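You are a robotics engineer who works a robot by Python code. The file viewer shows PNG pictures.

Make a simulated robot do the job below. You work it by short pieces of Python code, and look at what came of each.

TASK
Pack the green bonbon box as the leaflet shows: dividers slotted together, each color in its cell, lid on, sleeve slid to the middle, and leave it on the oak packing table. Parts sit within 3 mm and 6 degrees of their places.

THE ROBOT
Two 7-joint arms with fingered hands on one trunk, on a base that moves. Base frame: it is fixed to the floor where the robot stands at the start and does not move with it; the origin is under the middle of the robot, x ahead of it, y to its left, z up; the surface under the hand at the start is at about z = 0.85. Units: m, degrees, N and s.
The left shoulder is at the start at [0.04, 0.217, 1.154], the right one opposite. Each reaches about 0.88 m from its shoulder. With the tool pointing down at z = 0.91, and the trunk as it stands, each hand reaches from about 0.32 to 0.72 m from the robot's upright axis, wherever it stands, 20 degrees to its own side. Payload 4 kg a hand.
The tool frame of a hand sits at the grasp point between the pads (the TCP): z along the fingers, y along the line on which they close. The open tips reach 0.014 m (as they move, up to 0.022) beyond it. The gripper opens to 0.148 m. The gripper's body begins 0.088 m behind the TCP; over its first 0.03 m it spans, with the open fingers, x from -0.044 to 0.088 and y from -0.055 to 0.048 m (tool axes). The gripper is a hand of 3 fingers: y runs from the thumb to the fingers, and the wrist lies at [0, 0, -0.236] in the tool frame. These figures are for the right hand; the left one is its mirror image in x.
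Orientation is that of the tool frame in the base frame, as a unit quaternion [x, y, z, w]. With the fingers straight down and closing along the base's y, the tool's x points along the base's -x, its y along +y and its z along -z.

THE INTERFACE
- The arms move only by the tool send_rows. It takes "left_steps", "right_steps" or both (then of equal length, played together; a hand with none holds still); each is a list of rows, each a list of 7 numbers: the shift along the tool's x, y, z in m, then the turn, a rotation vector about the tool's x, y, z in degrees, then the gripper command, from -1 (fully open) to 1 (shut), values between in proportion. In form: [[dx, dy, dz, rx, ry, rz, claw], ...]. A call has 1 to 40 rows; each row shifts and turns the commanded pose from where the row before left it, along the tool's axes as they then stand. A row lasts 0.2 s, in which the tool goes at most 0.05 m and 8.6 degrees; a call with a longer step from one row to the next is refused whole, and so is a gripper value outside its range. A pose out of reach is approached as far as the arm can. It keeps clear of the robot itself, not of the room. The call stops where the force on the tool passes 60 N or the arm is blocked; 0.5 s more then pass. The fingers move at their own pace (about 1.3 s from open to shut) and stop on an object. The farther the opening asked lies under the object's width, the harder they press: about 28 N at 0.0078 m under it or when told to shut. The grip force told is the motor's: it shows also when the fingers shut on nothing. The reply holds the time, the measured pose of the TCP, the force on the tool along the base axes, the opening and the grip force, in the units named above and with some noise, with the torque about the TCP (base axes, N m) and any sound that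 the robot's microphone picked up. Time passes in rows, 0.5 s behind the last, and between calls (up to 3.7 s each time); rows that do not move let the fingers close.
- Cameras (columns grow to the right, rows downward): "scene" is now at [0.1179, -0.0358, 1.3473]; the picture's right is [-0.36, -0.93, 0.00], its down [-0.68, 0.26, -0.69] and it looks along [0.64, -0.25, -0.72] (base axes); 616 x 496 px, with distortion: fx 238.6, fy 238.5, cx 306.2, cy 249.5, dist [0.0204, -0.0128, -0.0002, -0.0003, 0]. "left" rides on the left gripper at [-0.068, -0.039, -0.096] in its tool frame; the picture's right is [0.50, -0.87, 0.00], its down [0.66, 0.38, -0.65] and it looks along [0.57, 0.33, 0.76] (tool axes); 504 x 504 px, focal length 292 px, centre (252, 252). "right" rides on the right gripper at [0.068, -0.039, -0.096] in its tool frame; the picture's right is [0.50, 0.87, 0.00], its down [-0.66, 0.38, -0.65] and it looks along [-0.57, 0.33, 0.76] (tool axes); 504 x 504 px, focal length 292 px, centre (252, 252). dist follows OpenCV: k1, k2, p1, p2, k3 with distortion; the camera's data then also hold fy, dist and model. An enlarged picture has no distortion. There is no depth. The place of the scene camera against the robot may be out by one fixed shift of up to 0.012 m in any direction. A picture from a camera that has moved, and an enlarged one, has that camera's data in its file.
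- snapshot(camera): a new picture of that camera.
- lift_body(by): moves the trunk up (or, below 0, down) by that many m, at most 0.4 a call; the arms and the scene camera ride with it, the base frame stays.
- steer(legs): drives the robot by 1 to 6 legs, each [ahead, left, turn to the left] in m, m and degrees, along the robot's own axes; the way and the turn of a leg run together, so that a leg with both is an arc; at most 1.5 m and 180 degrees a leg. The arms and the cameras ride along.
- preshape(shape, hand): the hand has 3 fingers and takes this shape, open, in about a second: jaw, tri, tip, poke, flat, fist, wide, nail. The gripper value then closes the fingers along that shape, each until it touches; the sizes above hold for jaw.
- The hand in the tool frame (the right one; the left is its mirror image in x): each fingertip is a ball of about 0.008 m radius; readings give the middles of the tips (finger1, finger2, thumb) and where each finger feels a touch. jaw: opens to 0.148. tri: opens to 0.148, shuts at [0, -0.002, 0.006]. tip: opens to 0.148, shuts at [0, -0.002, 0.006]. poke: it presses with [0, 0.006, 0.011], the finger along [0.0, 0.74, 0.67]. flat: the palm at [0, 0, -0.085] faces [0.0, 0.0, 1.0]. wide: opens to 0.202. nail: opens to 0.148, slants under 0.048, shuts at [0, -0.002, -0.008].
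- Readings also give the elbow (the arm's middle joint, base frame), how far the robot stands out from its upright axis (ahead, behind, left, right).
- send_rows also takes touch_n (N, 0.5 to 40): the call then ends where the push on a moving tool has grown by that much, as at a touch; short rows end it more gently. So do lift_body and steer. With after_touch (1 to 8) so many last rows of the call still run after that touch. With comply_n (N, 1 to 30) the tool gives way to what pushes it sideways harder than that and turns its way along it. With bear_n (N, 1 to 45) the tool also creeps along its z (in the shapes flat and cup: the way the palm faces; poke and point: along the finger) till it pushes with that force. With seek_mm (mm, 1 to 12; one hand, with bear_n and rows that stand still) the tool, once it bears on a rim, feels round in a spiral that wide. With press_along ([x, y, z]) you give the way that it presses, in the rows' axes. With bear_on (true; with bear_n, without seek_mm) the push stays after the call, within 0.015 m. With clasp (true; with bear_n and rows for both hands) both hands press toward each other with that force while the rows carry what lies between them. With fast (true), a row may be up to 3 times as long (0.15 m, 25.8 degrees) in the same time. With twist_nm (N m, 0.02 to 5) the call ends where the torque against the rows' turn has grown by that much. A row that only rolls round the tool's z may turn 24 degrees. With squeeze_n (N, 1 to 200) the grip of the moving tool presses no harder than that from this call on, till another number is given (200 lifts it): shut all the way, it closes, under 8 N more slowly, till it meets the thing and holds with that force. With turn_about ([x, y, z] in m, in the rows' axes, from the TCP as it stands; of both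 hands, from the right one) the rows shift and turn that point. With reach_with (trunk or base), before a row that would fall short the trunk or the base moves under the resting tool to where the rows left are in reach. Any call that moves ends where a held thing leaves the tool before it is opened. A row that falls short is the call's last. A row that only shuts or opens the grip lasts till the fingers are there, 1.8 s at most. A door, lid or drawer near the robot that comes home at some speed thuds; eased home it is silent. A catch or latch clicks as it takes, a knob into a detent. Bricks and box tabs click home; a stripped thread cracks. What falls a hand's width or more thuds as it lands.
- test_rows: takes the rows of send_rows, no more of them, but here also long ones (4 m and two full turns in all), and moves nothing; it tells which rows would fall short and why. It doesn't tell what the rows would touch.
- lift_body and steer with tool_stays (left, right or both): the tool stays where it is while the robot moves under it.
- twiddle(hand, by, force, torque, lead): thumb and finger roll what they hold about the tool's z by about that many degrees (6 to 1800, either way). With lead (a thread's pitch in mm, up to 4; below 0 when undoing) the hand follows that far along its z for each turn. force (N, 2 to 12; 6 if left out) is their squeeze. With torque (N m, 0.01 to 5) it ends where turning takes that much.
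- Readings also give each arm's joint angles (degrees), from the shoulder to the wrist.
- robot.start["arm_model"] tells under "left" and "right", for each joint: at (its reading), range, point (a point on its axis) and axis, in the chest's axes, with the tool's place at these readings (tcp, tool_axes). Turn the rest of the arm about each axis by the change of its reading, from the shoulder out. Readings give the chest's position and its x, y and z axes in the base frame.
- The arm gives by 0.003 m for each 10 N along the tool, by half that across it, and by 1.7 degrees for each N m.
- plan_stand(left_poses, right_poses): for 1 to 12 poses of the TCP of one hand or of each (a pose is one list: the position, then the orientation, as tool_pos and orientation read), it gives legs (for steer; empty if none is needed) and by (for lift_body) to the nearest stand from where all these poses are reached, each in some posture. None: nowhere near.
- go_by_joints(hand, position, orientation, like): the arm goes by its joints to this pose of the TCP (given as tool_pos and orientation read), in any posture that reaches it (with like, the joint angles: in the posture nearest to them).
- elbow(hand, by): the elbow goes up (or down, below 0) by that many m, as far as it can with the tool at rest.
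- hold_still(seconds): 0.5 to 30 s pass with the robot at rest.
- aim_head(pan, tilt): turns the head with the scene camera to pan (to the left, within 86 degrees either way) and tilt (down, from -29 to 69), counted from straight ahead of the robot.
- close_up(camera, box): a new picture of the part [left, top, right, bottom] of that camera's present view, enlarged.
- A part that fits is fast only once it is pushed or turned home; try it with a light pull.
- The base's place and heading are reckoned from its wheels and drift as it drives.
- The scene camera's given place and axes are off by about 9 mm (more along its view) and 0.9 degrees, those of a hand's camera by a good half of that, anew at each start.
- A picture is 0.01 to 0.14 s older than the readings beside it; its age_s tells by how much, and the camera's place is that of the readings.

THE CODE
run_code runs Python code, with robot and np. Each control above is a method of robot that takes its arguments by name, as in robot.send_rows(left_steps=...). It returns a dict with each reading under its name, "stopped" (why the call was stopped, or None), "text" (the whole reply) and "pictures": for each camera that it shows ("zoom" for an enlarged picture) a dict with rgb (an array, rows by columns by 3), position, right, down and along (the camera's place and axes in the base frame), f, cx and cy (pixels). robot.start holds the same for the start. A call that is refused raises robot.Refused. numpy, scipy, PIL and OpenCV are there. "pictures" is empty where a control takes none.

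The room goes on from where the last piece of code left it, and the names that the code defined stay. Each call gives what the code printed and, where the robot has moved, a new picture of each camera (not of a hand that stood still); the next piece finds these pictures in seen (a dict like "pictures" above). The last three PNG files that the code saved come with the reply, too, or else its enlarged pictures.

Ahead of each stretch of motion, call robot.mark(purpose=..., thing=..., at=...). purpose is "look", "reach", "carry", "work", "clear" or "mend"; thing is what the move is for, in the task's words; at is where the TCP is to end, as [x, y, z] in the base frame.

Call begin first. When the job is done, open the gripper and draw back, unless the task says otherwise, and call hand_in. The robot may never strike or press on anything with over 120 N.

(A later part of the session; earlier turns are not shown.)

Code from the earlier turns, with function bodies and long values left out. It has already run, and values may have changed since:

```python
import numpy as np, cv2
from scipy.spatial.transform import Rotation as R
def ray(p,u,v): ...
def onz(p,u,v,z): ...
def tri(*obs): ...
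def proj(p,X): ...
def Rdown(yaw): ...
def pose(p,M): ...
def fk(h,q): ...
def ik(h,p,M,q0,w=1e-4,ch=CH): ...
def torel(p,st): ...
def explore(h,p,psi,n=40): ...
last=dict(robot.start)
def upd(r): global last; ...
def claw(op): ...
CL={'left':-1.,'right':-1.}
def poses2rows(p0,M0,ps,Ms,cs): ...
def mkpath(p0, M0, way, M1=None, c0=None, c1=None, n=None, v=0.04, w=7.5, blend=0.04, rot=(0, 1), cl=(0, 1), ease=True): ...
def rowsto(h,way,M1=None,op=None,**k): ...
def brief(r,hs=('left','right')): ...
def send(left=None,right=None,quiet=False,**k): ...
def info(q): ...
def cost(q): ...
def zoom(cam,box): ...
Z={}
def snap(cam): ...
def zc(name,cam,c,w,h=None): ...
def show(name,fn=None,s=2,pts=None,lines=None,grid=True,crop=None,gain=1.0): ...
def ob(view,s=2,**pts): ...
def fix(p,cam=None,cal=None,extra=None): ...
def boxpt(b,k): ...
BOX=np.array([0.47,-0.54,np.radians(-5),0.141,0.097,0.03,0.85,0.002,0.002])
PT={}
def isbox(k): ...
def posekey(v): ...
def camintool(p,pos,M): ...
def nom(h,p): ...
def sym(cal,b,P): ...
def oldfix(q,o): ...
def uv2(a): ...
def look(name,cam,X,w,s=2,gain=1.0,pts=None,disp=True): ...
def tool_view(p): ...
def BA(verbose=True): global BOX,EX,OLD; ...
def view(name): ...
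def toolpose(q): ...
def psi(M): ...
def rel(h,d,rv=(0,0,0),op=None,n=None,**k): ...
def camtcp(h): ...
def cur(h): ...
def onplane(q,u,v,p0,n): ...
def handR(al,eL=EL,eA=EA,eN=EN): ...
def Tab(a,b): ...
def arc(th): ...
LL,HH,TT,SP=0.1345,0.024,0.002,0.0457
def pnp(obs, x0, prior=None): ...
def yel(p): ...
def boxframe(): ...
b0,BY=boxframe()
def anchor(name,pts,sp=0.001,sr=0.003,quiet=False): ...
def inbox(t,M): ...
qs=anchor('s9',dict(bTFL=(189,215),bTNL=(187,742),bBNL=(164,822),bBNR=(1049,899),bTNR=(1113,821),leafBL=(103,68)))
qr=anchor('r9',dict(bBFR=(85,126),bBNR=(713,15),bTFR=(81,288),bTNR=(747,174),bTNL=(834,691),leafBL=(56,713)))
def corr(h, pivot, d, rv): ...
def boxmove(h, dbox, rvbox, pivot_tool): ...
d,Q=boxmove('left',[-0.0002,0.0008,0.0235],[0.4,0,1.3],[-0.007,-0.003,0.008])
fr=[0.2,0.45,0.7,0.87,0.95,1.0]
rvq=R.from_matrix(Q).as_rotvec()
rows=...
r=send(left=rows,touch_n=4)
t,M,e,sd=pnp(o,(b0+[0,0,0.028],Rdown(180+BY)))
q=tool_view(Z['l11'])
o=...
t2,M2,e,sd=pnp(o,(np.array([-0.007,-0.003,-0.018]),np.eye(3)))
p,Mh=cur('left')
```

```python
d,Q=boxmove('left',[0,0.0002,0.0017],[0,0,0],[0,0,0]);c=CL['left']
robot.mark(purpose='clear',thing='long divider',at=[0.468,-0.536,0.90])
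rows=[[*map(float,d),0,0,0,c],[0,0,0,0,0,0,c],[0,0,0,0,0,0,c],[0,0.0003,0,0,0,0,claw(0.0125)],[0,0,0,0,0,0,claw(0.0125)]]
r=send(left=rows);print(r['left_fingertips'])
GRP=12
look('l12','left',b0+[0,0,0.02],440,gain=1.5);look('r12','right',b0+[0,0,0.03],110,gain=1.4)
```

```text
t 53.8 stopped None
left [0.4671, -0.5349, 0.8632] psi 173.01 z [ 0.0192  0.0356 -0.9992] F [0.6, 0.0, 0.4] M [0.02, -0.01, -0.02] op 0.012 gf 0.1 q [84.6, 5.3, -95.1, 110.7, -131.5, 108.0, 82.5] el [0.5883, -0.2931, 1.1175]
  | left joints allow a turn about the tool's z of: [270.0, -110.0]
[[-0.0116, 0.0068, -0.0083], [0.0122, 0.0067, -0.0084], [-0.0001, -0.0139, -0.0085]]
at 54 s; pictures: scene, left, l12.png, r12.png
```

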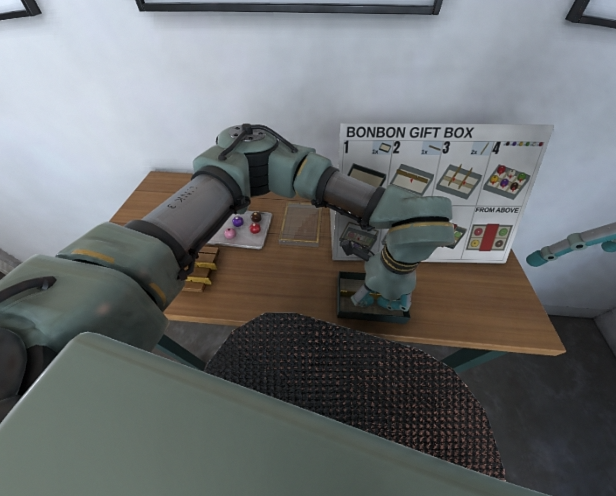

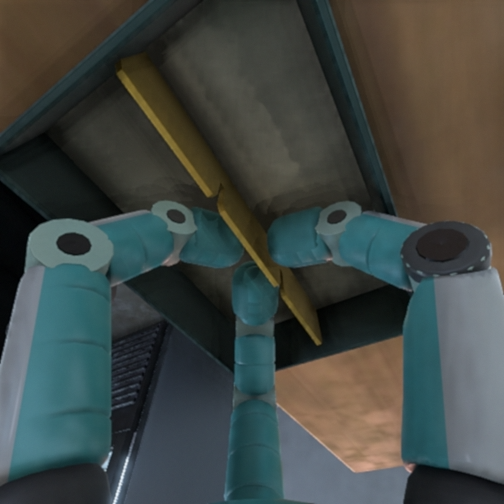

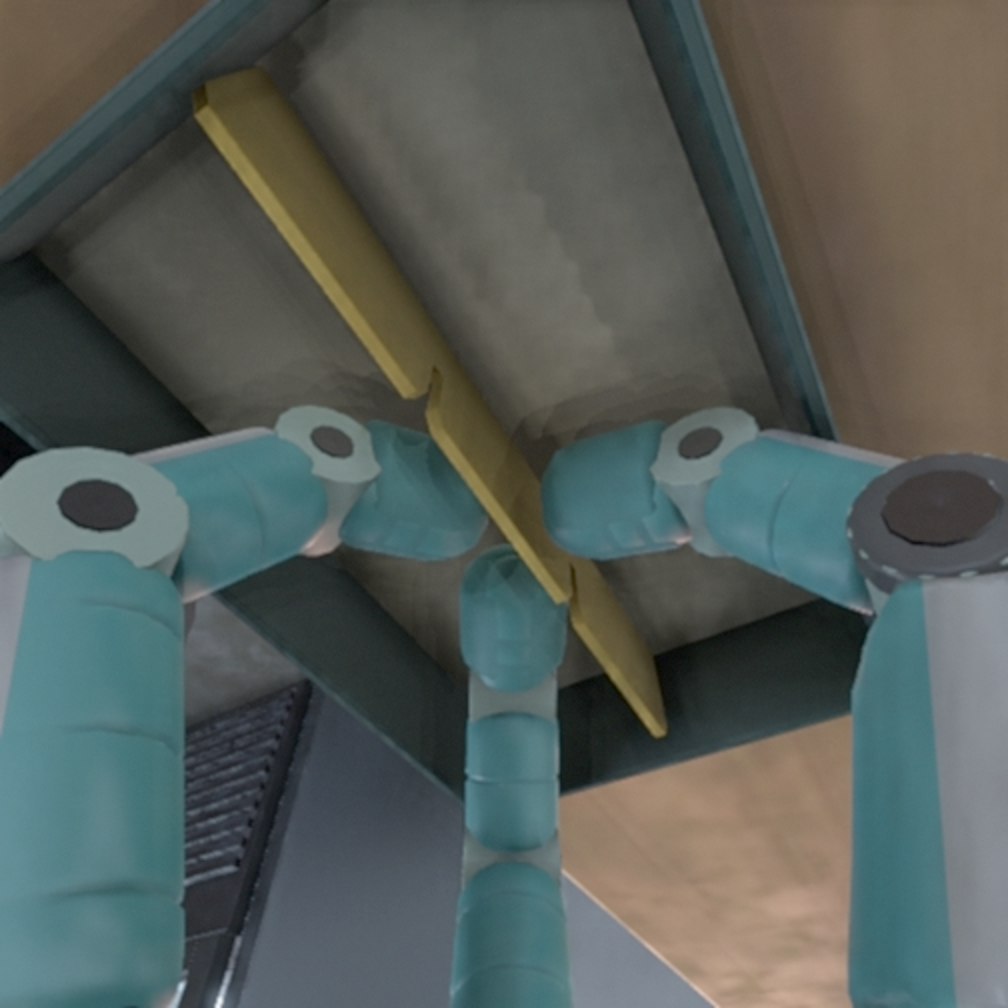

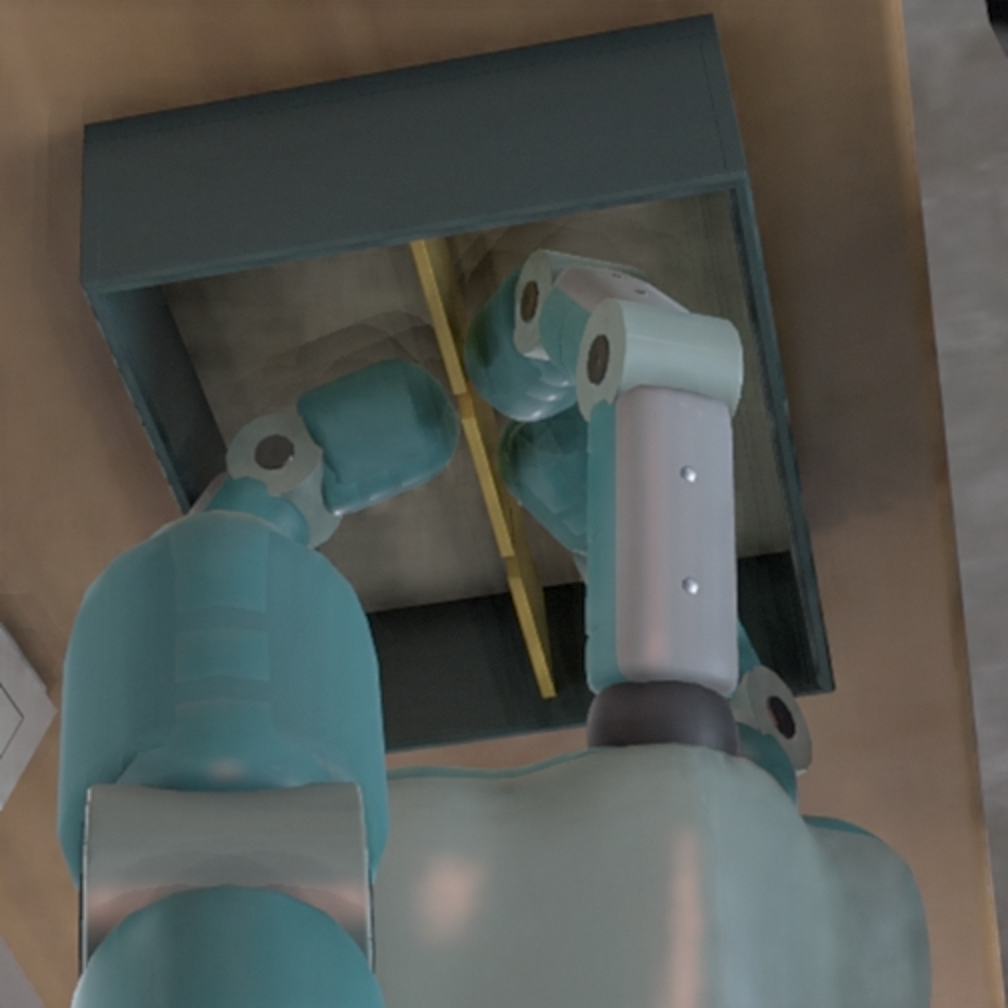

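```python
q=tool_view(Z['l12'])
o=[(q,(-LL/2+.002,.001,0),(195,115)),(q,(-LL/2,.001,.003),(192,95)),(q,(-LL/2,-.001,HH),(263,68)),(q,(-SP/2-.0012,-.001,.012),(434,367)),(q,(-SP/2-.003,.001,0),(404,399)),(q,(SP/2-.003,.001,0),(559,603)),(q,(LL/2-.002,.001,0),(656,737)),(q,(LL/2-.002,-.001,0),(666,734)),(q,(LL/2,-.001,HH),(653,656))]
t2,M2,e,sd=pnp(o,(np.array([-0.007,-0.003,-0.018]),np.eye(3)));print('in hand',t2,R.from_matrix(M2).as_rotvec(degrees=True),e,t2+M2@[0,0,HH])
print('tips in plate frame',(np.array(last['left_fingertips'])-t2)@M2)
p,Mh=cur('left');print('via arm',inbox(p+Mh@t2,Mh@M2),'hand',inbox(p,Mh))
o=[(qr,(SP/2+.003,0,0),(460,393)),(qr,(-SP/2+.003,0,0),(507,556)),(qr,(-SP/2-.003,0,0),(514,577)),(qr,(-LL/2+.002,0,0),(548,697)),(qr,(-LL/2,.001,HH),(543,586))]
def pr(t,M):
    a,rv=inbox(t,M);return [a[0]/0.001,rv[1]/0.1]
t,M,e,sd=pnp(o,(b0+[0,0,0.028],Rdown(180+BY)),pr);print(e,sd);print('top',inbox(t,M))
```

```text
in hand [-0.0086 -0.003  -0.0155] [-0.8939  2.9682 -0.5186] [-0.   0.4 -0.  -0.4  0.1  0.3 -0.3 -0.4  0.7  0.  -0.9  0.2  0.6  0.5  0.1  0.7 -0.3 -1.4] [-0.0073 -0.0027  0.0084]
tips in plate frame [[-0.0035  0.0097  0.0072]
 [ 0.0203  0.0098  0.0084]
 [ 0.0082 -0.0109  0.0073]]
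via arm (array([-0.001 , -0.0009, -0.0269]), array([-0.0051,  0.8673,  0.2276])) hand (array([ 0.007,  0.002, -0.011]), array([ 0.8985, -2.0991,  0.7395]))
[ 0.2  0.8  0.2  0.2 -0.5 -0.4  0.1  0.2 -0.1 -0.9  0.2 -0.4] [0.0003 0.0009 0.0007 0.0027 0.0197 0.0051]
top (array([ 0.0002, -0.0003, -0.0278]), array([-0.793 , -0.0379,  0.4198]))
at 54 s; pictures: none, as the robot has not moved
```

```python
p,M=cur('left')
d,_=boxmove('left',[0,0.001,-0.0005],[0,0,0],[0,0,0]);up,_=boxmove('left',[0,0,-1.0],[0,0,0],[0,0,0])
c=claw(0.017)
rows=[[*map(float,d),0,0,0,c],[0,0,0,0,0,0,c],[*map(float,up*0.004),0,0,0,c],[*map(float,up*0.008),0,0,0,c],[*map(float,up*0.012),0,0,0,c]]
r=send(left=rows)
zc('r13','right',(278,311),110);show('r13',s=1,gain=1.4)
s1c=(PT['s1L']+PT['s1R'])/2;dv=PT['s1L']-PT['s1R'];PS=np.degrees(np.arctan2(dv[1],dv[0]))+90;print(s1c,PS,np.linalg.norm(dv))
g=s1c+0.003*uv2(PS)+[0,0,-0.015]
robot.mark(purpose='reach',thing='short divider',at=list(map(float,g)))
p,M=cur('left')
rows=rowsto('left',[p+[0,0,0.04],g+[0,0,0.06],g+[0,0,0.024]],Rdown(PS),op=0.024,v=0.045,blend=0.04,rot=(0.05,0.6),cl=(0.2,0.35))
r=send(left=rows);print(r['left_fingertips'])
GRP=13
look('l13','left',s1c,400,gain=1.3)
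for k in ('s1L','s1R','s2L','s2R','rFL','rFR','rNL','pink','green','red'): print(k,(proj(fix(Z['l13']),PT[k])[0]*2).round(0))
```

```text
t 55.4 stopped None
left [0.4659, -0.5348, 0.8854] psi 172.61 z [ 0.0176  0.0315 -0.9993] F [-0.1, 0.4, -0.6] M [0.0, 0.05, 0.0] op 0.0171 gf 0.0 q [87.1, 5.5, -93.2, 111.6, -129.3, 109.5, 81.9] el [0.588, -0.2933, 1.1335]
  | left joints allow a turn about the tool's z of: [260.0, -110.0]
[ 0.5588 -0.1318  0.8801] 173.84113723155073 0.08963388836480296
t 59.2 stopped None
left [0.5583, -0.1329, 0.891] psi 174.00 z [-0.003  -0.0027 -1.    ] F [-0.5, 0.8, 0.1] M [0.02, 0.0, 0.04] op 0.0228 gf 0.1 q [90.6, 79.8, -97.2, 133.7, -126.5, 102.6, 34.3] el [0.4443, 0.1232, 1.1564]
  | left joints allow a turn about the tool's z of: [210.0, -140.0]
[[-0.0173, 0.0108, -0.0078], [0.0172, 0.0097, -0.008], [0.0001, -0.0207, -0.0085]]
s1L [352. 281.]
s1R [607. 655.]
s2L [150. 403.]
s2R [446. 711.]
rFL [765. 120.]
rFR [853. 436.]
rNL [169. 468.]
pink [1226.  404.]
green [1319. -145.]
red [1346.  594.]
at 59 s; pictures: scene, left, r13.png, l13.png
```

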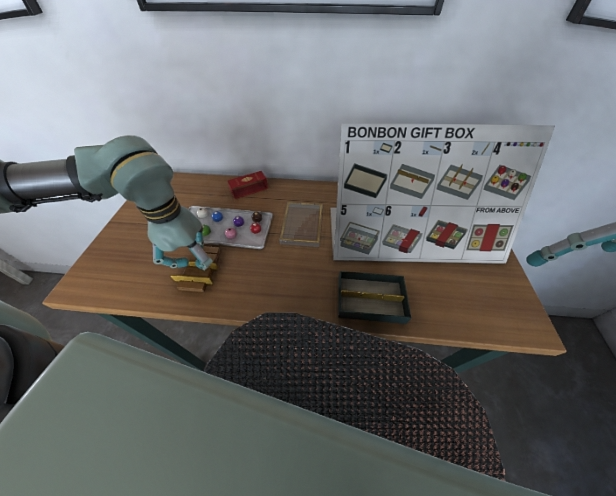

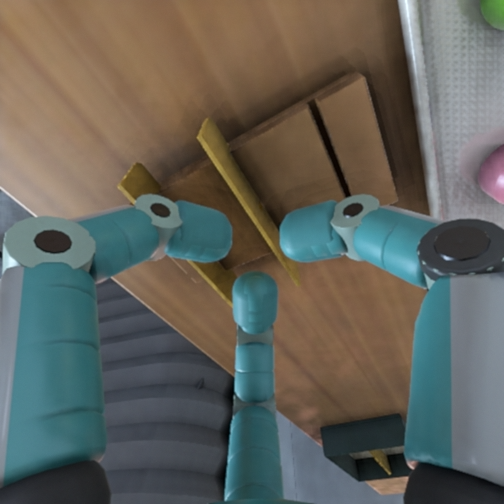

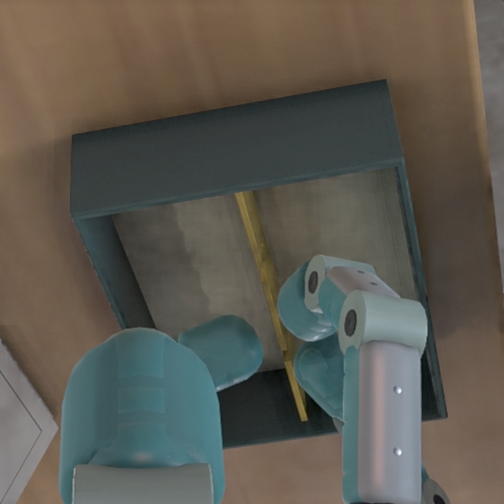

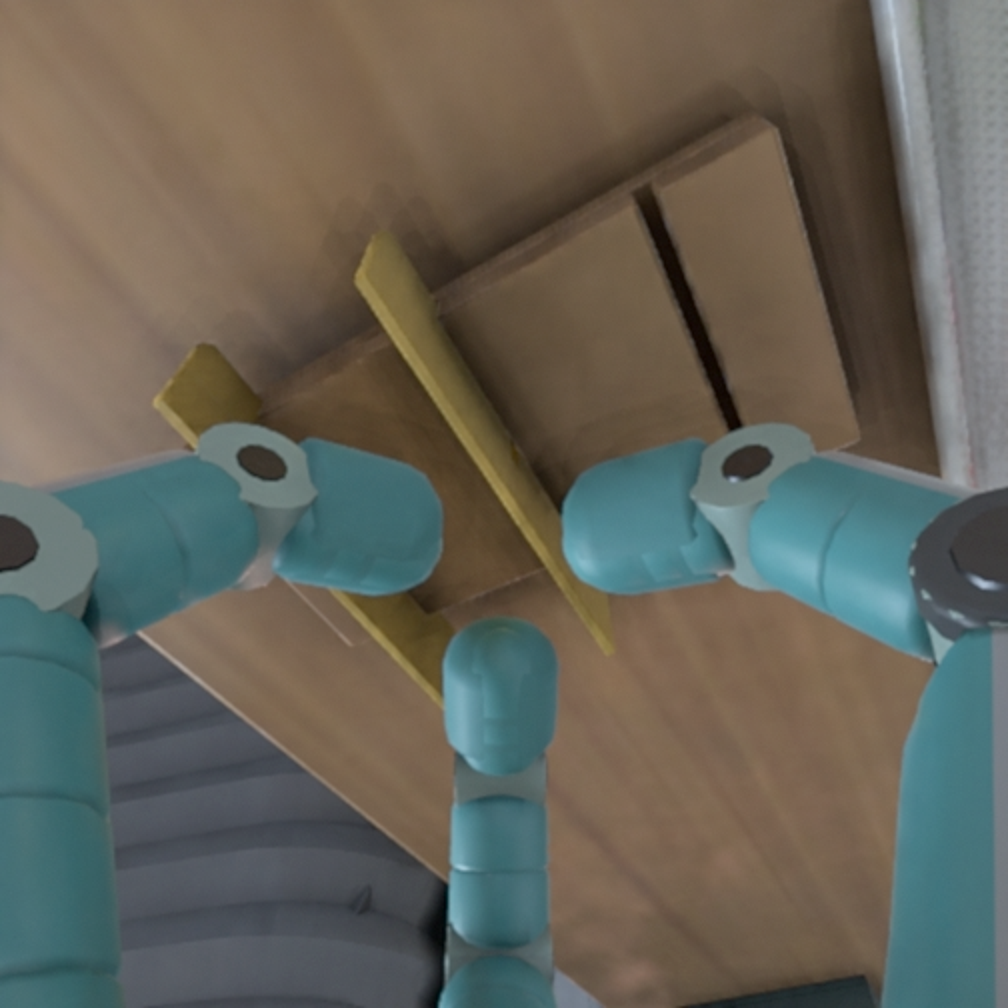

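```python
qv=anchor('l13',dict(s1L=(360,278),s1R=(610,654),s2L=(158,402),rFR=(858,440)))
p,M=toolpose(qv);a,b=M.T@(PT['s1L']-p),M.T@(PT['s1R']-p);print(a,b,inbox(p,M)[1],p)
m=(a+b)/2;yaw=np.degrees(np.arctan2(b[1]-a[1],b[0]-a[0]));print(m,yaw)
d=m-np.array([0,-0.003,-0.015]);print(d)
assert np.abs(d[:2]).max()<0.004 and 0.02<d[2]<0.03
rows=mkpath(np.zeros(3),np.eye(3),[d*[1,1,0.4],d],R.from_rotvec([0,0,yaw],degrees=True).as_matrix(),CL['left'],CL['left'],n=5,rot=(0,0.5),blend=0.005)
rows+=[[0,0,0,0,0,0,claw(o)] for o in (0.012,0.006)]
r=send(left=rows,squeeze_n=3);print(r['left_fingertips'])
GRP=14
look('l14','left',s1c,300,gain=1.3)
```

```text
l13 extra [-1.   0.3 -0.2  1.1  0.  -5.2] res [ 0.   1.2  0.4  0.3 -0.5 -0.5 -0.  -1.4]
[-0.0458 -0.0025  0.0103] [ 0.0438 -0.0018  0.0099] [-0.2588 -0.1813 -0.5816] [ 0.5566 -0.1326  0.8902]
[-0.001  -0.0021  0.0101] 0.424125817262285
[-0.001   0.0009  0.0251]
t 62.9 stopped None
left [0.5568, -0.1321, 0.8666] psi 173.51 z [-0.0028  0.0002 -1.    ] F [0.8, 0.7, 0.3] M [-0.02, 0.01, -0.02] op 0.0082 gf 2.4 q [86.7, 79.5, -98.6, 133.0, -128.5, 98.1, 36.0] el [0.442, 0.1174, 1.147]
  | left_touch: [[-0.008, -0.0021, -0.0099], [0.0092, -0.0013, -0.0099], [0.0005, -0.0044, -0.0093]]
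  | left joints allow a turn about the tool's z of: [210.0, -140.0]
[[-0.0098, 0.0051, -0.0103], [0.0085, 0.005, -0.0097], [0.0003, -0.0105, -0.0087]]
at 63 s; pictures: scene, left, l14.png
```

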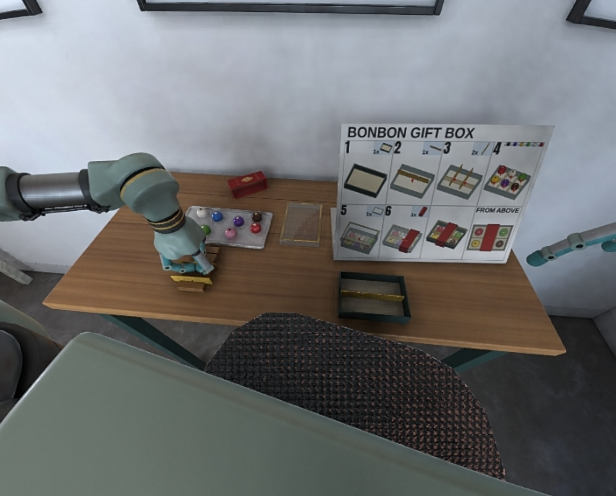

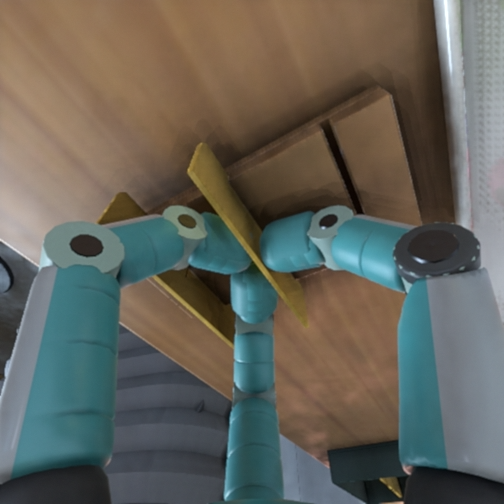

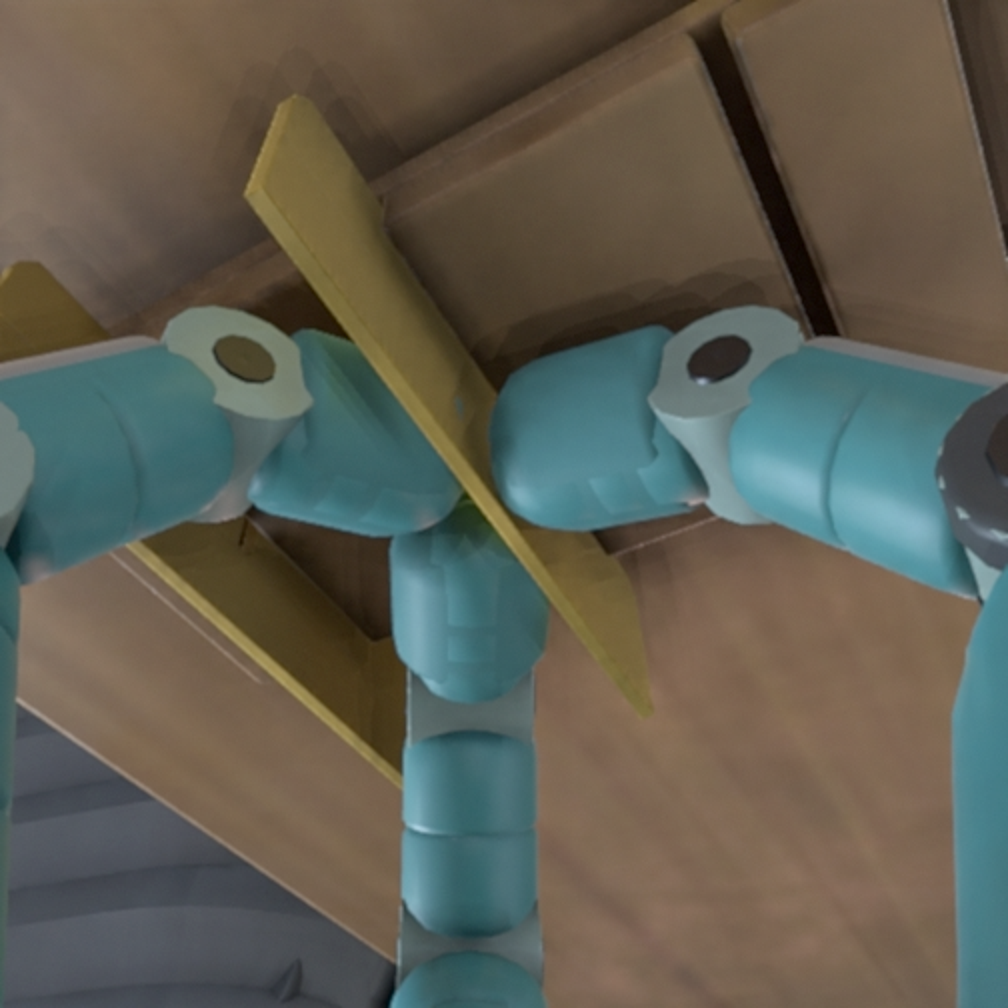

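```python
LS=0.0897
q=tool_view(Z['l14'])
def shortpts(q,A,B,C,D,E):
    # top-left (finger side, thumb side), lower-left chamfer end (thumb side), top-right (finger side, thumb side)
    return [(q,(-LS/2,.001,0),A),(q,(-LS/2,-.001,0),B),(q,(-LS/2+.003,-.001,HH),C),(q,(LS/2,.001,0),D),(q,(LS/2,-.001,0),E)]
t2,M2,e,sd=pnp(shortpts(q,(245,194),(261,189),(303,96),(644,718),(654,714)),(np.array([0,-0.003,-0.015]),np.eye(3)));print('in hand',t2,R.from_matrix(M2).as_rotvec(degrees=True),e,sd)
look('s14','scene',b0+[0,0,0.02],95,gain=1.4);look('r14','right',b0+[0,0,0.02],100,gain=1.4)
```

```text
in hand [-0.0022 -0.0046 -0.02  ] [-2.2476 -3.4282  1.5895] [-1.2  1.6  1.  -1.6  0.2  0.2 -0.9  0.1  0.9 -0.2] [0.0002 0.0002 0.0005 0.0104 0.0072 0.0038]
at 63 s; pictures: s14.png, r14.png
```

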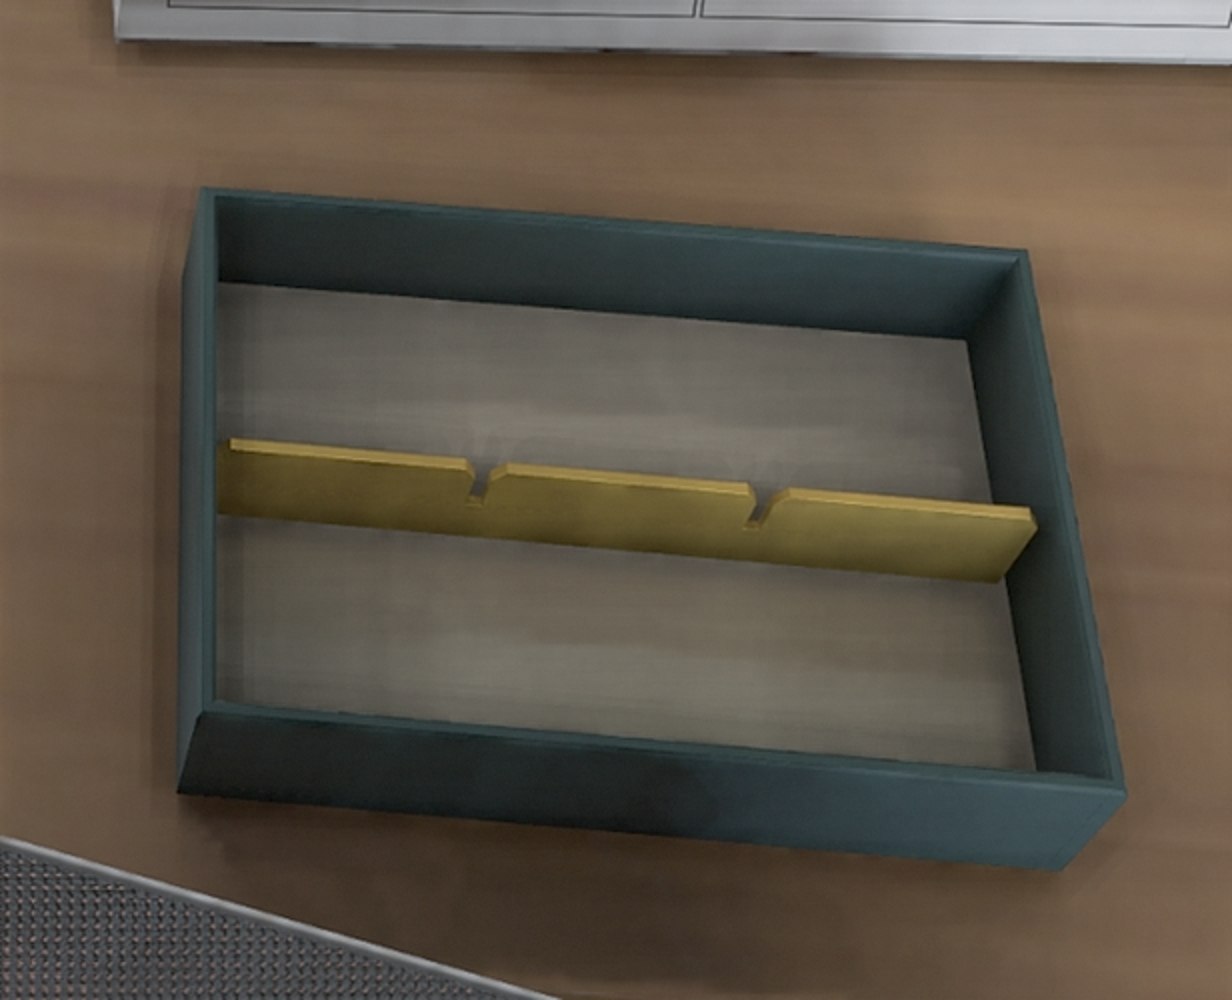

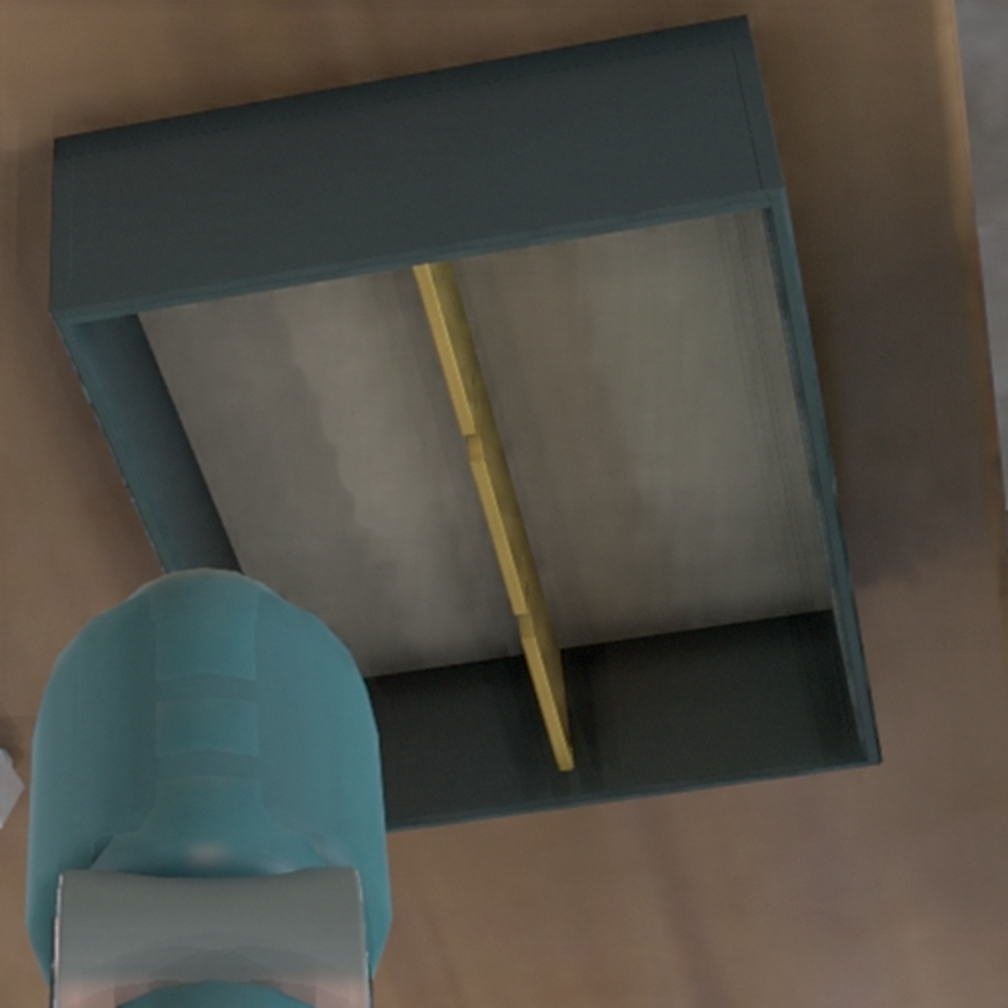

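```python
qs=anchor('s14',dict(bTFL=(201,187),bTFR=(1028,251),bTNL=(199,713),bBNL=(177,792),bBNR=(1061,870),bTNR=(1126,793),leafBL=(115,39),bIFR=(966,340)))
qr=anchor('r14',dict(bBFR=(55,139),bBNR=(746,16),bTFR=(50,314),bTNR=(784,188),bTNL=(881,763),leafBL=(22,787)))
o=[(qs,(-LL/2+.002,-.001,0),(231,438)),(qs,(-SP/2-.003,-.001,0),(466,458)),(qs,(-SP/2+.003,-.001,0),(508,463)),(qs,(SP/2-.003,-.001,0),(748,483)),(qs,(SP/2+.003,-.001,0),(790,488)),(qs,(LL/2-.002,-.001,0),(1029,507)),(qs,(LL/2,.001,HH),(997,582)),(qs,(-SP/2,.001,.012),(474,505)),(qs,(SP/2,.001,.012),(751,529)),
(qr,(SP/2+.003,0,0),(469,434)),(qr,(SP/2-.003,0,0),(476,458)),(qr,(-SP/2+.003,0,0),(520,614)),(qr,(-SP/2-.003,0,0),(527,637)),(qr,(-LL/2+.002,0,0),(566,770))]
tL,ML,e,sd=pnp(o,(b0+[0,0,0.028],Rdown(180+BY)));print(e);print('top',inbox(tL,ML))
SLOT={'L':tL+ML@[-SP/2,0,0],'R':tL+ML@[SP/2,0,0]};print(SLOT)
o=shortpts(q,(245,194),(261,189),(303,96),(644,718),(654,714));o=o[:2]+o[3:]
def lev(t,M):
    rv=R.from_matrix(M).as_rotvec(degrees=True);return [rv[0]/1,rv[1]/0.1]
t2,M2,e,sd=pnp(o,(np.array([0,-0.003,-0.015]),np.eye(3)),lev);print('in hand',t2,R.from_matrix(M2).as_rotvec(degrees=True),e,sd)
for uv in((303,96),(279,104),(617,558),(636,603)): print(M2.T@(onplane(q,*uv,t2+M2@[0,-.001,0],M2[:,1])-t2))
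```

```text
s14 extra [-0.4  0.1 -0.2  0.9  0.3  1. ] res [ 0.1 -0.3 -0.7 -0.7 -0.6  0.4  0.  -0.  -0.3 -0.3  0.5  0.5  0.7  0.1  0.1  0.3]
r14 extra [0.1 1.3 0.5 0.1 3.  2.2] res [-0.1  0.2  0.   0.1 -0.  -0.4 -0.2  0.6  0.3 -0.1  0.1 -0.5]
[-0.6  0.   1.6  0.5 -1.1 -0.4  0.7  0.3 -1.8 -0.6  0.8  0.6  0.4  0.4  0.3 -0.6 -0.3 -0.4 -0.4 -0.1 -0.3  0.4  0.4 -0.1  0.1 -0.7  0.3  0.3]
top (array([-0.0001, -0.0003, -0.0276]), array([ 1.2136, -0.242 ,  0.288 ]))
{'L': array([ 0.4733, -0.5058,  0.8785]), 'R': array([ 0.468 , -0.5512,  0.8783])}
in hand [-0.0001 -0.0027 -0.0157] [0.1273 0.0028 0.163 ] [-0.5  1.4  0.6 -1.3 -0.9 -0.   0.8 -0.   0.1  0. ] [0.0002 0.0002 0.0003 0.0174 0.0017 0.0029]
[-0.044  -0.001   0.0232]
[-0.0463 -0.001   0.0156]
[ 0.0381 -0.001   0.0242]
[ 0.0441 -0.001   0.0196]
at 63 s; pictures: none, as the robot has not moved
```

```python
def carry_short(slot,t2):
    p,M=cur('left');c=CL['left'];Mt=Rdown(90+BY-0.29)
    bot=t2+[0,0,HH];tg=SLOT[slot]+[0,0,0.009]-Mt@bot
    robot.mark(purpose='carry',thing='short divider',at=list(map(float,tg-[0,0,0.018])))
    rows=[[0,0,-0.004,0,0,0,c],[0,0,-0.008,0,0,0,c]];p1=p+[0,0,0.012]
    rows+=mkpath(p1,M,[p1+[0,0,0.045],tg+[0,0,0.03],tg],Mt,c,c,v=0.042,w=8,blend=0.03,rot=(0.1,0.88))
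    r=send(left=rows);print(len(rows),r['left_fingertips']);p,M=cur('left');print(p,tg)
carry_short('L',t2)
GRP=15
look('l15','left',SLOT['L'],330,gain=1.4);look('s15','scene',b0+[0,0,0.02],95,gain=1.4);look('r15','right',b0+[0,0,0.03],110,gain=1.4)
```

```text
t 68.2 stopped None
left [0.4757, -0.5041, 0.8949] psi 83.23 z [-0.0001 -0.002  -1.    ] F [-0.7, -0.8, 0.2] M [0.0, -0.02, -0.01] op 0.0054 gf 0.8 q [94.4, 11.5, -98.7, 117.7, -119.7, 97.1, -2.1] el [0.601, -0.2574, 1.1752]
  | left_touch: [[-0.0081, -0.002, -0.0078], [0.0098, -0.0027, -0.0086], [0.0001, -0.0036, -0.0084]]
  | left joints allow a turn about the tool's z of: [180.0, -210.0]
20 [[-0.009, 0.0055, -0.0073], [0.0088, 0.0055, -0.0074], [0.0, -0.0096, -0.0087]]
[ 0.4741 -0.5042  0.8944] [ 0.4735 -0.5031  0.8958]
at 68 s; pictures: scene, left, l15.png, s15.png, r15.png
```

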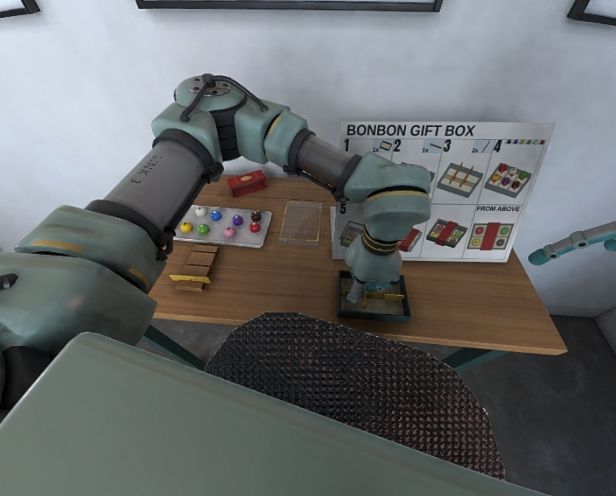

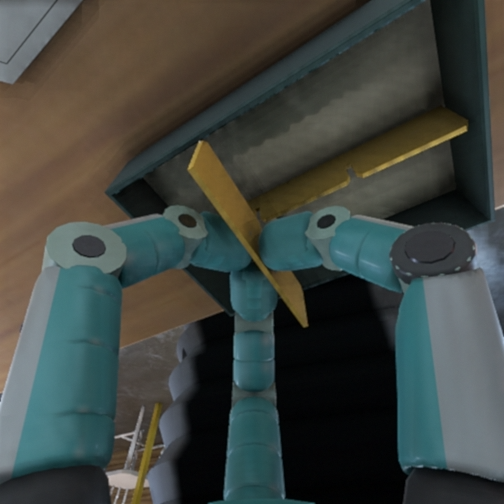

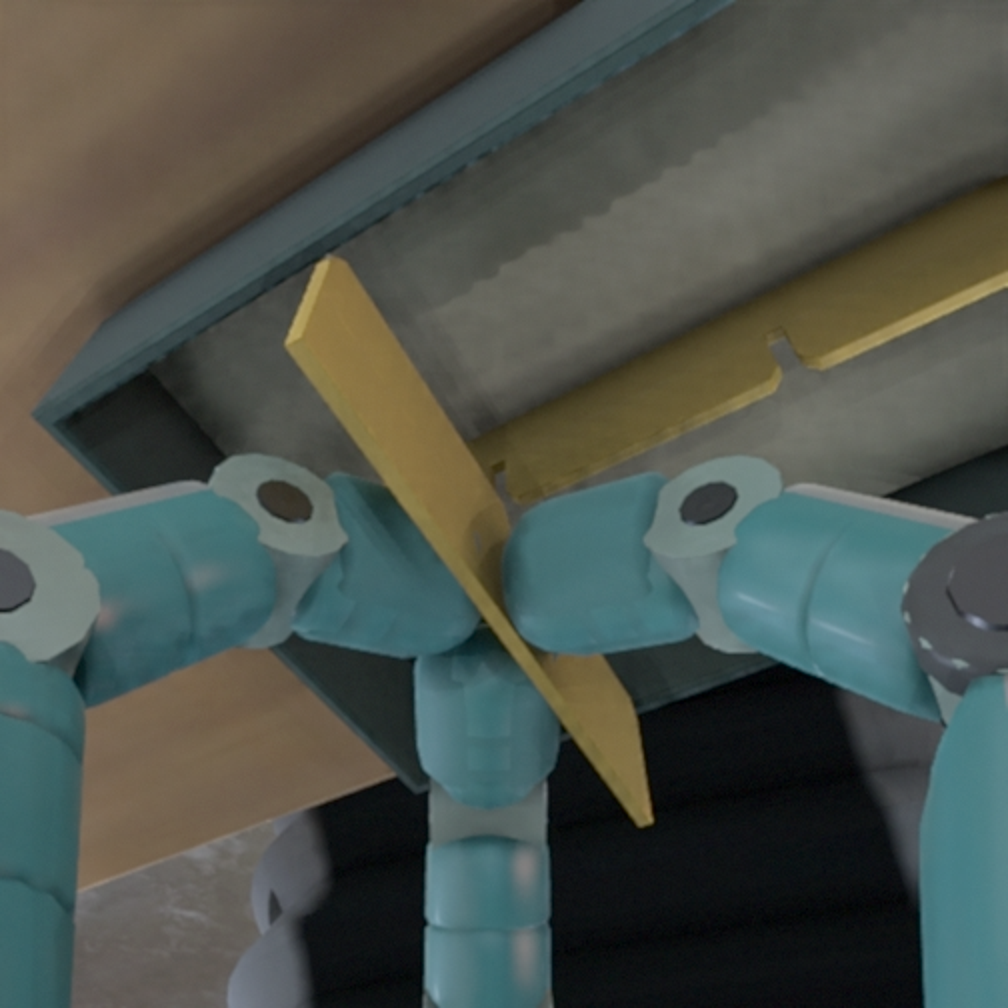

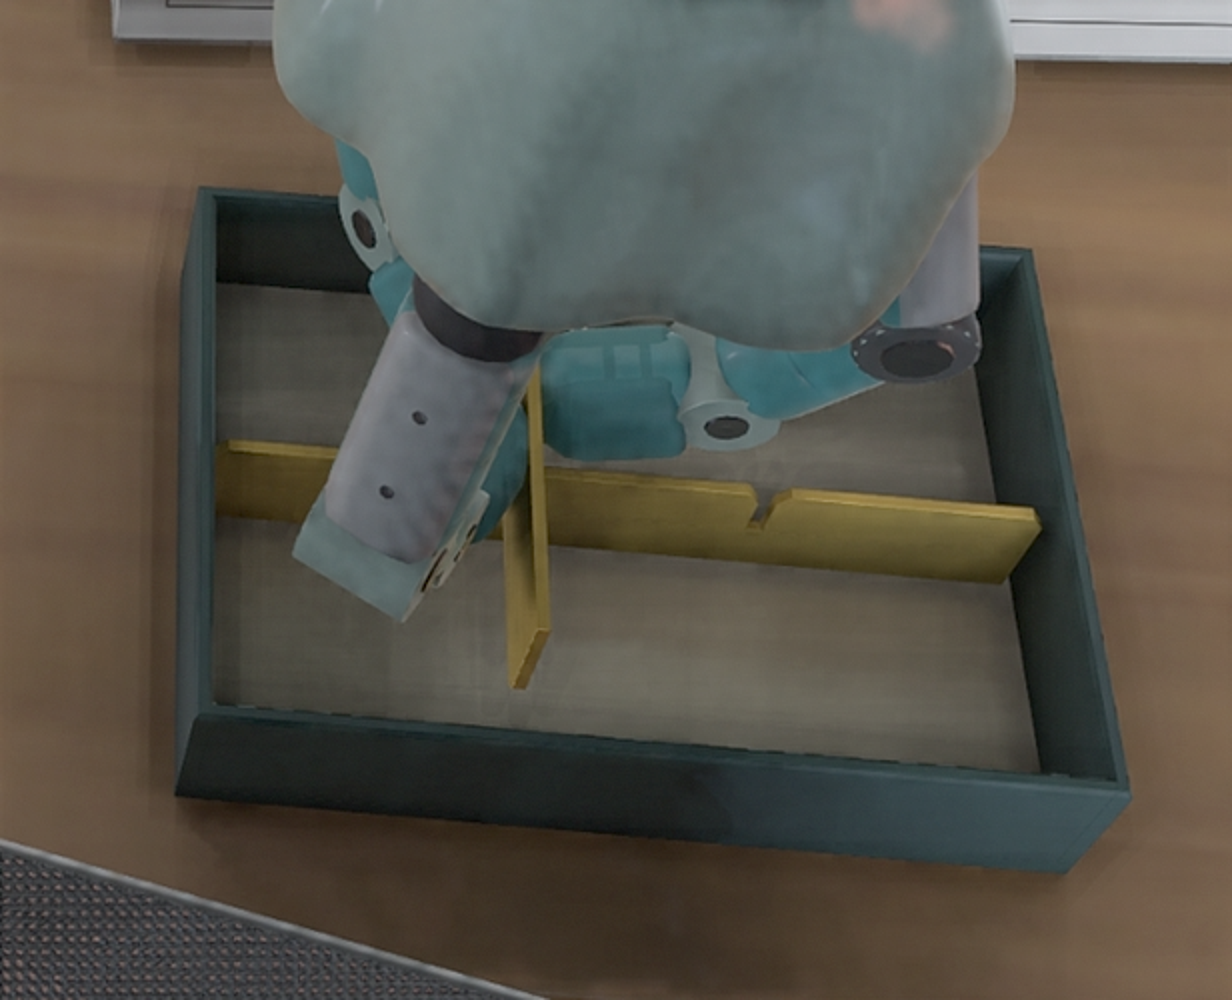

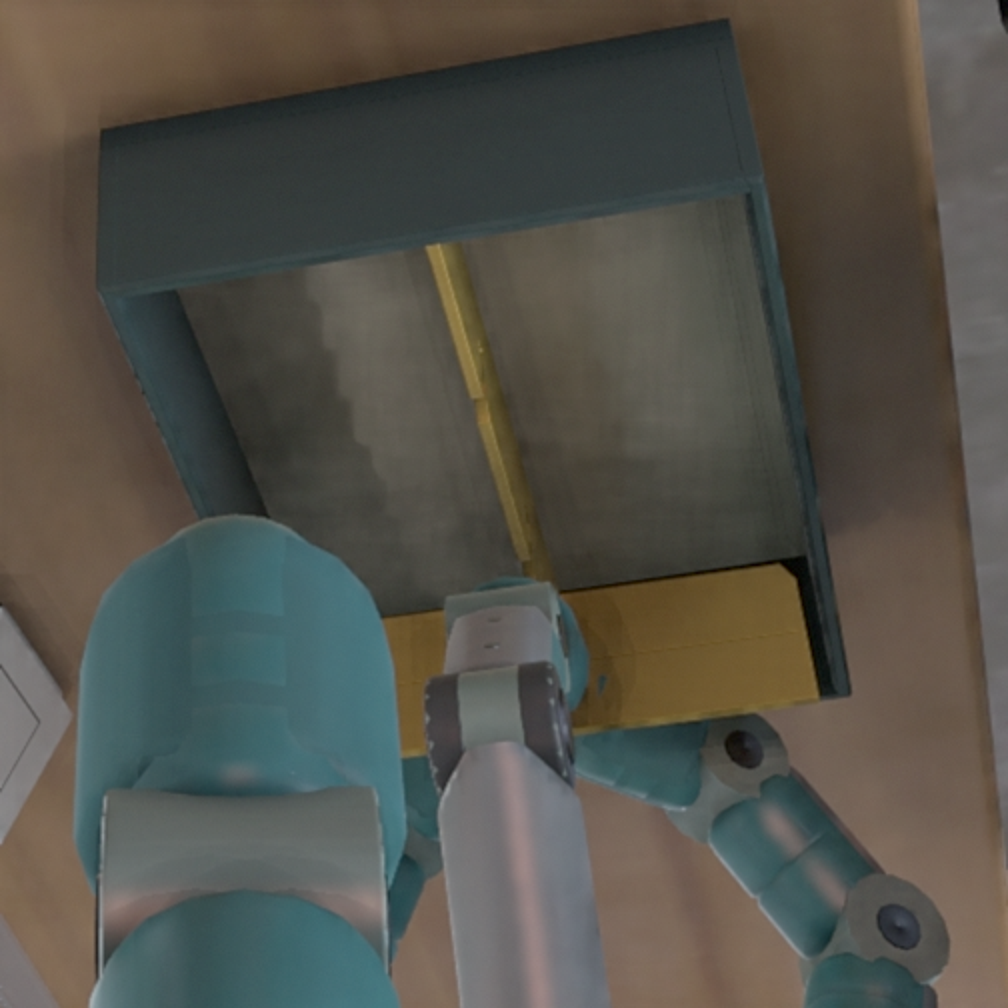

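```python
PT['sRb']=tL+ML@[SP/2,-.001,.012];PT['sLb']=tL+ML@[-SP/2,-.001,.012];PT['sRm1']=tL+ML@[SP/2-.003,.001,0];PT['sRm2']=tL+ML@[SP/2+.003,.001,0]
qs=anchor('s15',dict(bTFL=(199,187),bTFR=(1031,249),bTNL=(197,714),bBNL=(175,795),bBNR=(1065,873),bTNR=(1131,797),leafBL=(113,37)))
qr=anchor('r15',dict(bBFR=(101,130),bBNR=(727,19),bTFR=(97,290),bTNR=(763,179),bTNL=(851,695),leafBL=(71,716)))
ql=anchor('l15',dict(bTFL=(32,413),bBFL=(103,323),bTNL=(417,793),sRb=(775,332),sLb=(496,464),sRm1=(773,392),sRm2=(818,370)),sp=0.0015,sr=0.005)
MS=Rdown(90+BY-0.29)
def inslot(t,M,slot): return MS.T@(t-SLOT[slot]),R.from_matrix(MS.T@M).as_rotvec(degrees=True)
o=[(qs,(LS/2,.001,0),(538,628)),(qs,(LS/2,-.001,0),(551,629)),(qs,(LS/2,0,HH-.003),(517,687)),
   (qr,(LS/2,.001,0),(819,703)),(qr,(LS/2-.002,-.001,HH),(779,563)),(qr,(LS/2,-.001,HH-.003),(795,577)),
   (ql,(-LS/2,.001,0),(285,347)),(ql,(-LS/2,-.001,0),(299,342)),(ql,(LS/2,.001,0),(641,828)),(ql,(LS/2,-.001,0),(653,824)),(ql,(-LS/2+.002,-.001,HH),(345,260)),(ql,(LS/2,-.001,HH-.003),(636,712))]
t,M,e,sd=pnp(o,(SLOT['L']+[0,0,0.033],MS));print(e,sd);print('top',inslot(t,M,'L'),'bottom',inslot(t+M@[0,0,HH],M,'L')[0])
p,Mh=toolpose(ql);print('hand',inslot(p,Mh,'L'),'in hand',Mh.T@(t-p),R.from_matrix(Mh.T@M).as_rotvec(degrees=True))
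```

```text
s15 extra [-0.7 -0.   0.1  0.4  0.9  0.2] res [ 0.2 -0.7 -0.1 -0.2 -1.   0.9 -0.2 -0.1 -0.2 -0.2  0.3 -0.4  1.   0.6]
r15 extra [-0.4 -0.   0.7 -0.2  0.5  1.8] res [ 0.1  0.5  0.5  0.6 -0.2 -0.4 -0.5 -0.7 -0.1  0.3  0.2 -0.3]
l15 extra [ 0.4 -0.5 -0.9  2.5 -1.4 -3.5] res [-0.5  1.4  1.  -0.7 -1.4  0.2 -2.  -0.6  1.1 -0.6  1.3 -0.5  0.3  0.6]
[ 0.   0.   0.4  0.2  1.5  0.5 -0.7 -0.2 -0.9  0.2 -1.1  0.4 -0.4  1.   0.8 -1.1 -1.1 -1.4 -1.  -1.2  0.4  1.8 -0.   2.9] [0.0001 0.0001 0.0002 0.0085 0.0046 0.0026]
top (array([-0.0018, -0.0016, -0.031 ]), array([ 0.799 , -0.2179,  0.7484])) bottom [-0.0019 -0.0019 -0.007 ]
hand (array([-0.0016,  0.0008, -0.0161]), array([-0.0176, -0.2227, -0.0359])) in hand [-0.0003 -0.0024 -0.0149] [0.8181 0.0049 0.7827]
at 68 s; pictures: none, as the robot has not moved
```

```python
c=CL['left']
robot.mark(purpose='work',thing='short divider',at=[0.4735,-0.503,0.880])
rows=[[0.0019,0.0018,0.001,-0.3,0.1,-0.6,c],[0,0,0.001,0,0,0,c],[0,0,0.004,0,0,0,c],[0,0,0.004,0,0,0,c],[0,0,0.003,0,0,0,c],[0,0,0.0017,0,0,0,c]]
r=send(left=rows,touch_n=3);print(r['left_fingertips'])
GRP=16
look('l16','left',SLOT['L'],330,gain=1.4);look('s16','scene',b0+[0,0,0.02],95,gain=1.4);look('r16','right',b0+[0,0,0.03],110,gain=1.4)
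```

```text
t 69.7 stopped None
left [0.4727, -0.5004, 0.882] psi 83.81 z [-0.0016  0.0081 -1.    ] F [0.1, -0.5, -0.7] M [0.0, 0.0, 0.0] op 0.0055 gf 0.6 q [93.0, 11.3, -100.1, 117.9, -121.1, 96.6, -0.8] el [0.6013, -0.2573, 1.1667]
  | left_touch: [[-0.0094, -0.0022, -0.0079], [0.0086, -0.0025, -0.0078], [0.0, -0.0043, -0.0074]]
  | left joints allow a turn about the tool's z of: [180.0, -200.0]
[[-0.009, 0.0055, -0.0073], [0.0092, 0.0045, -0.0077], [-0.0004, -0.0108, -0.0088]]
at 70 s; pictures: scene, left, l16.png, s16.png, r16.png
```

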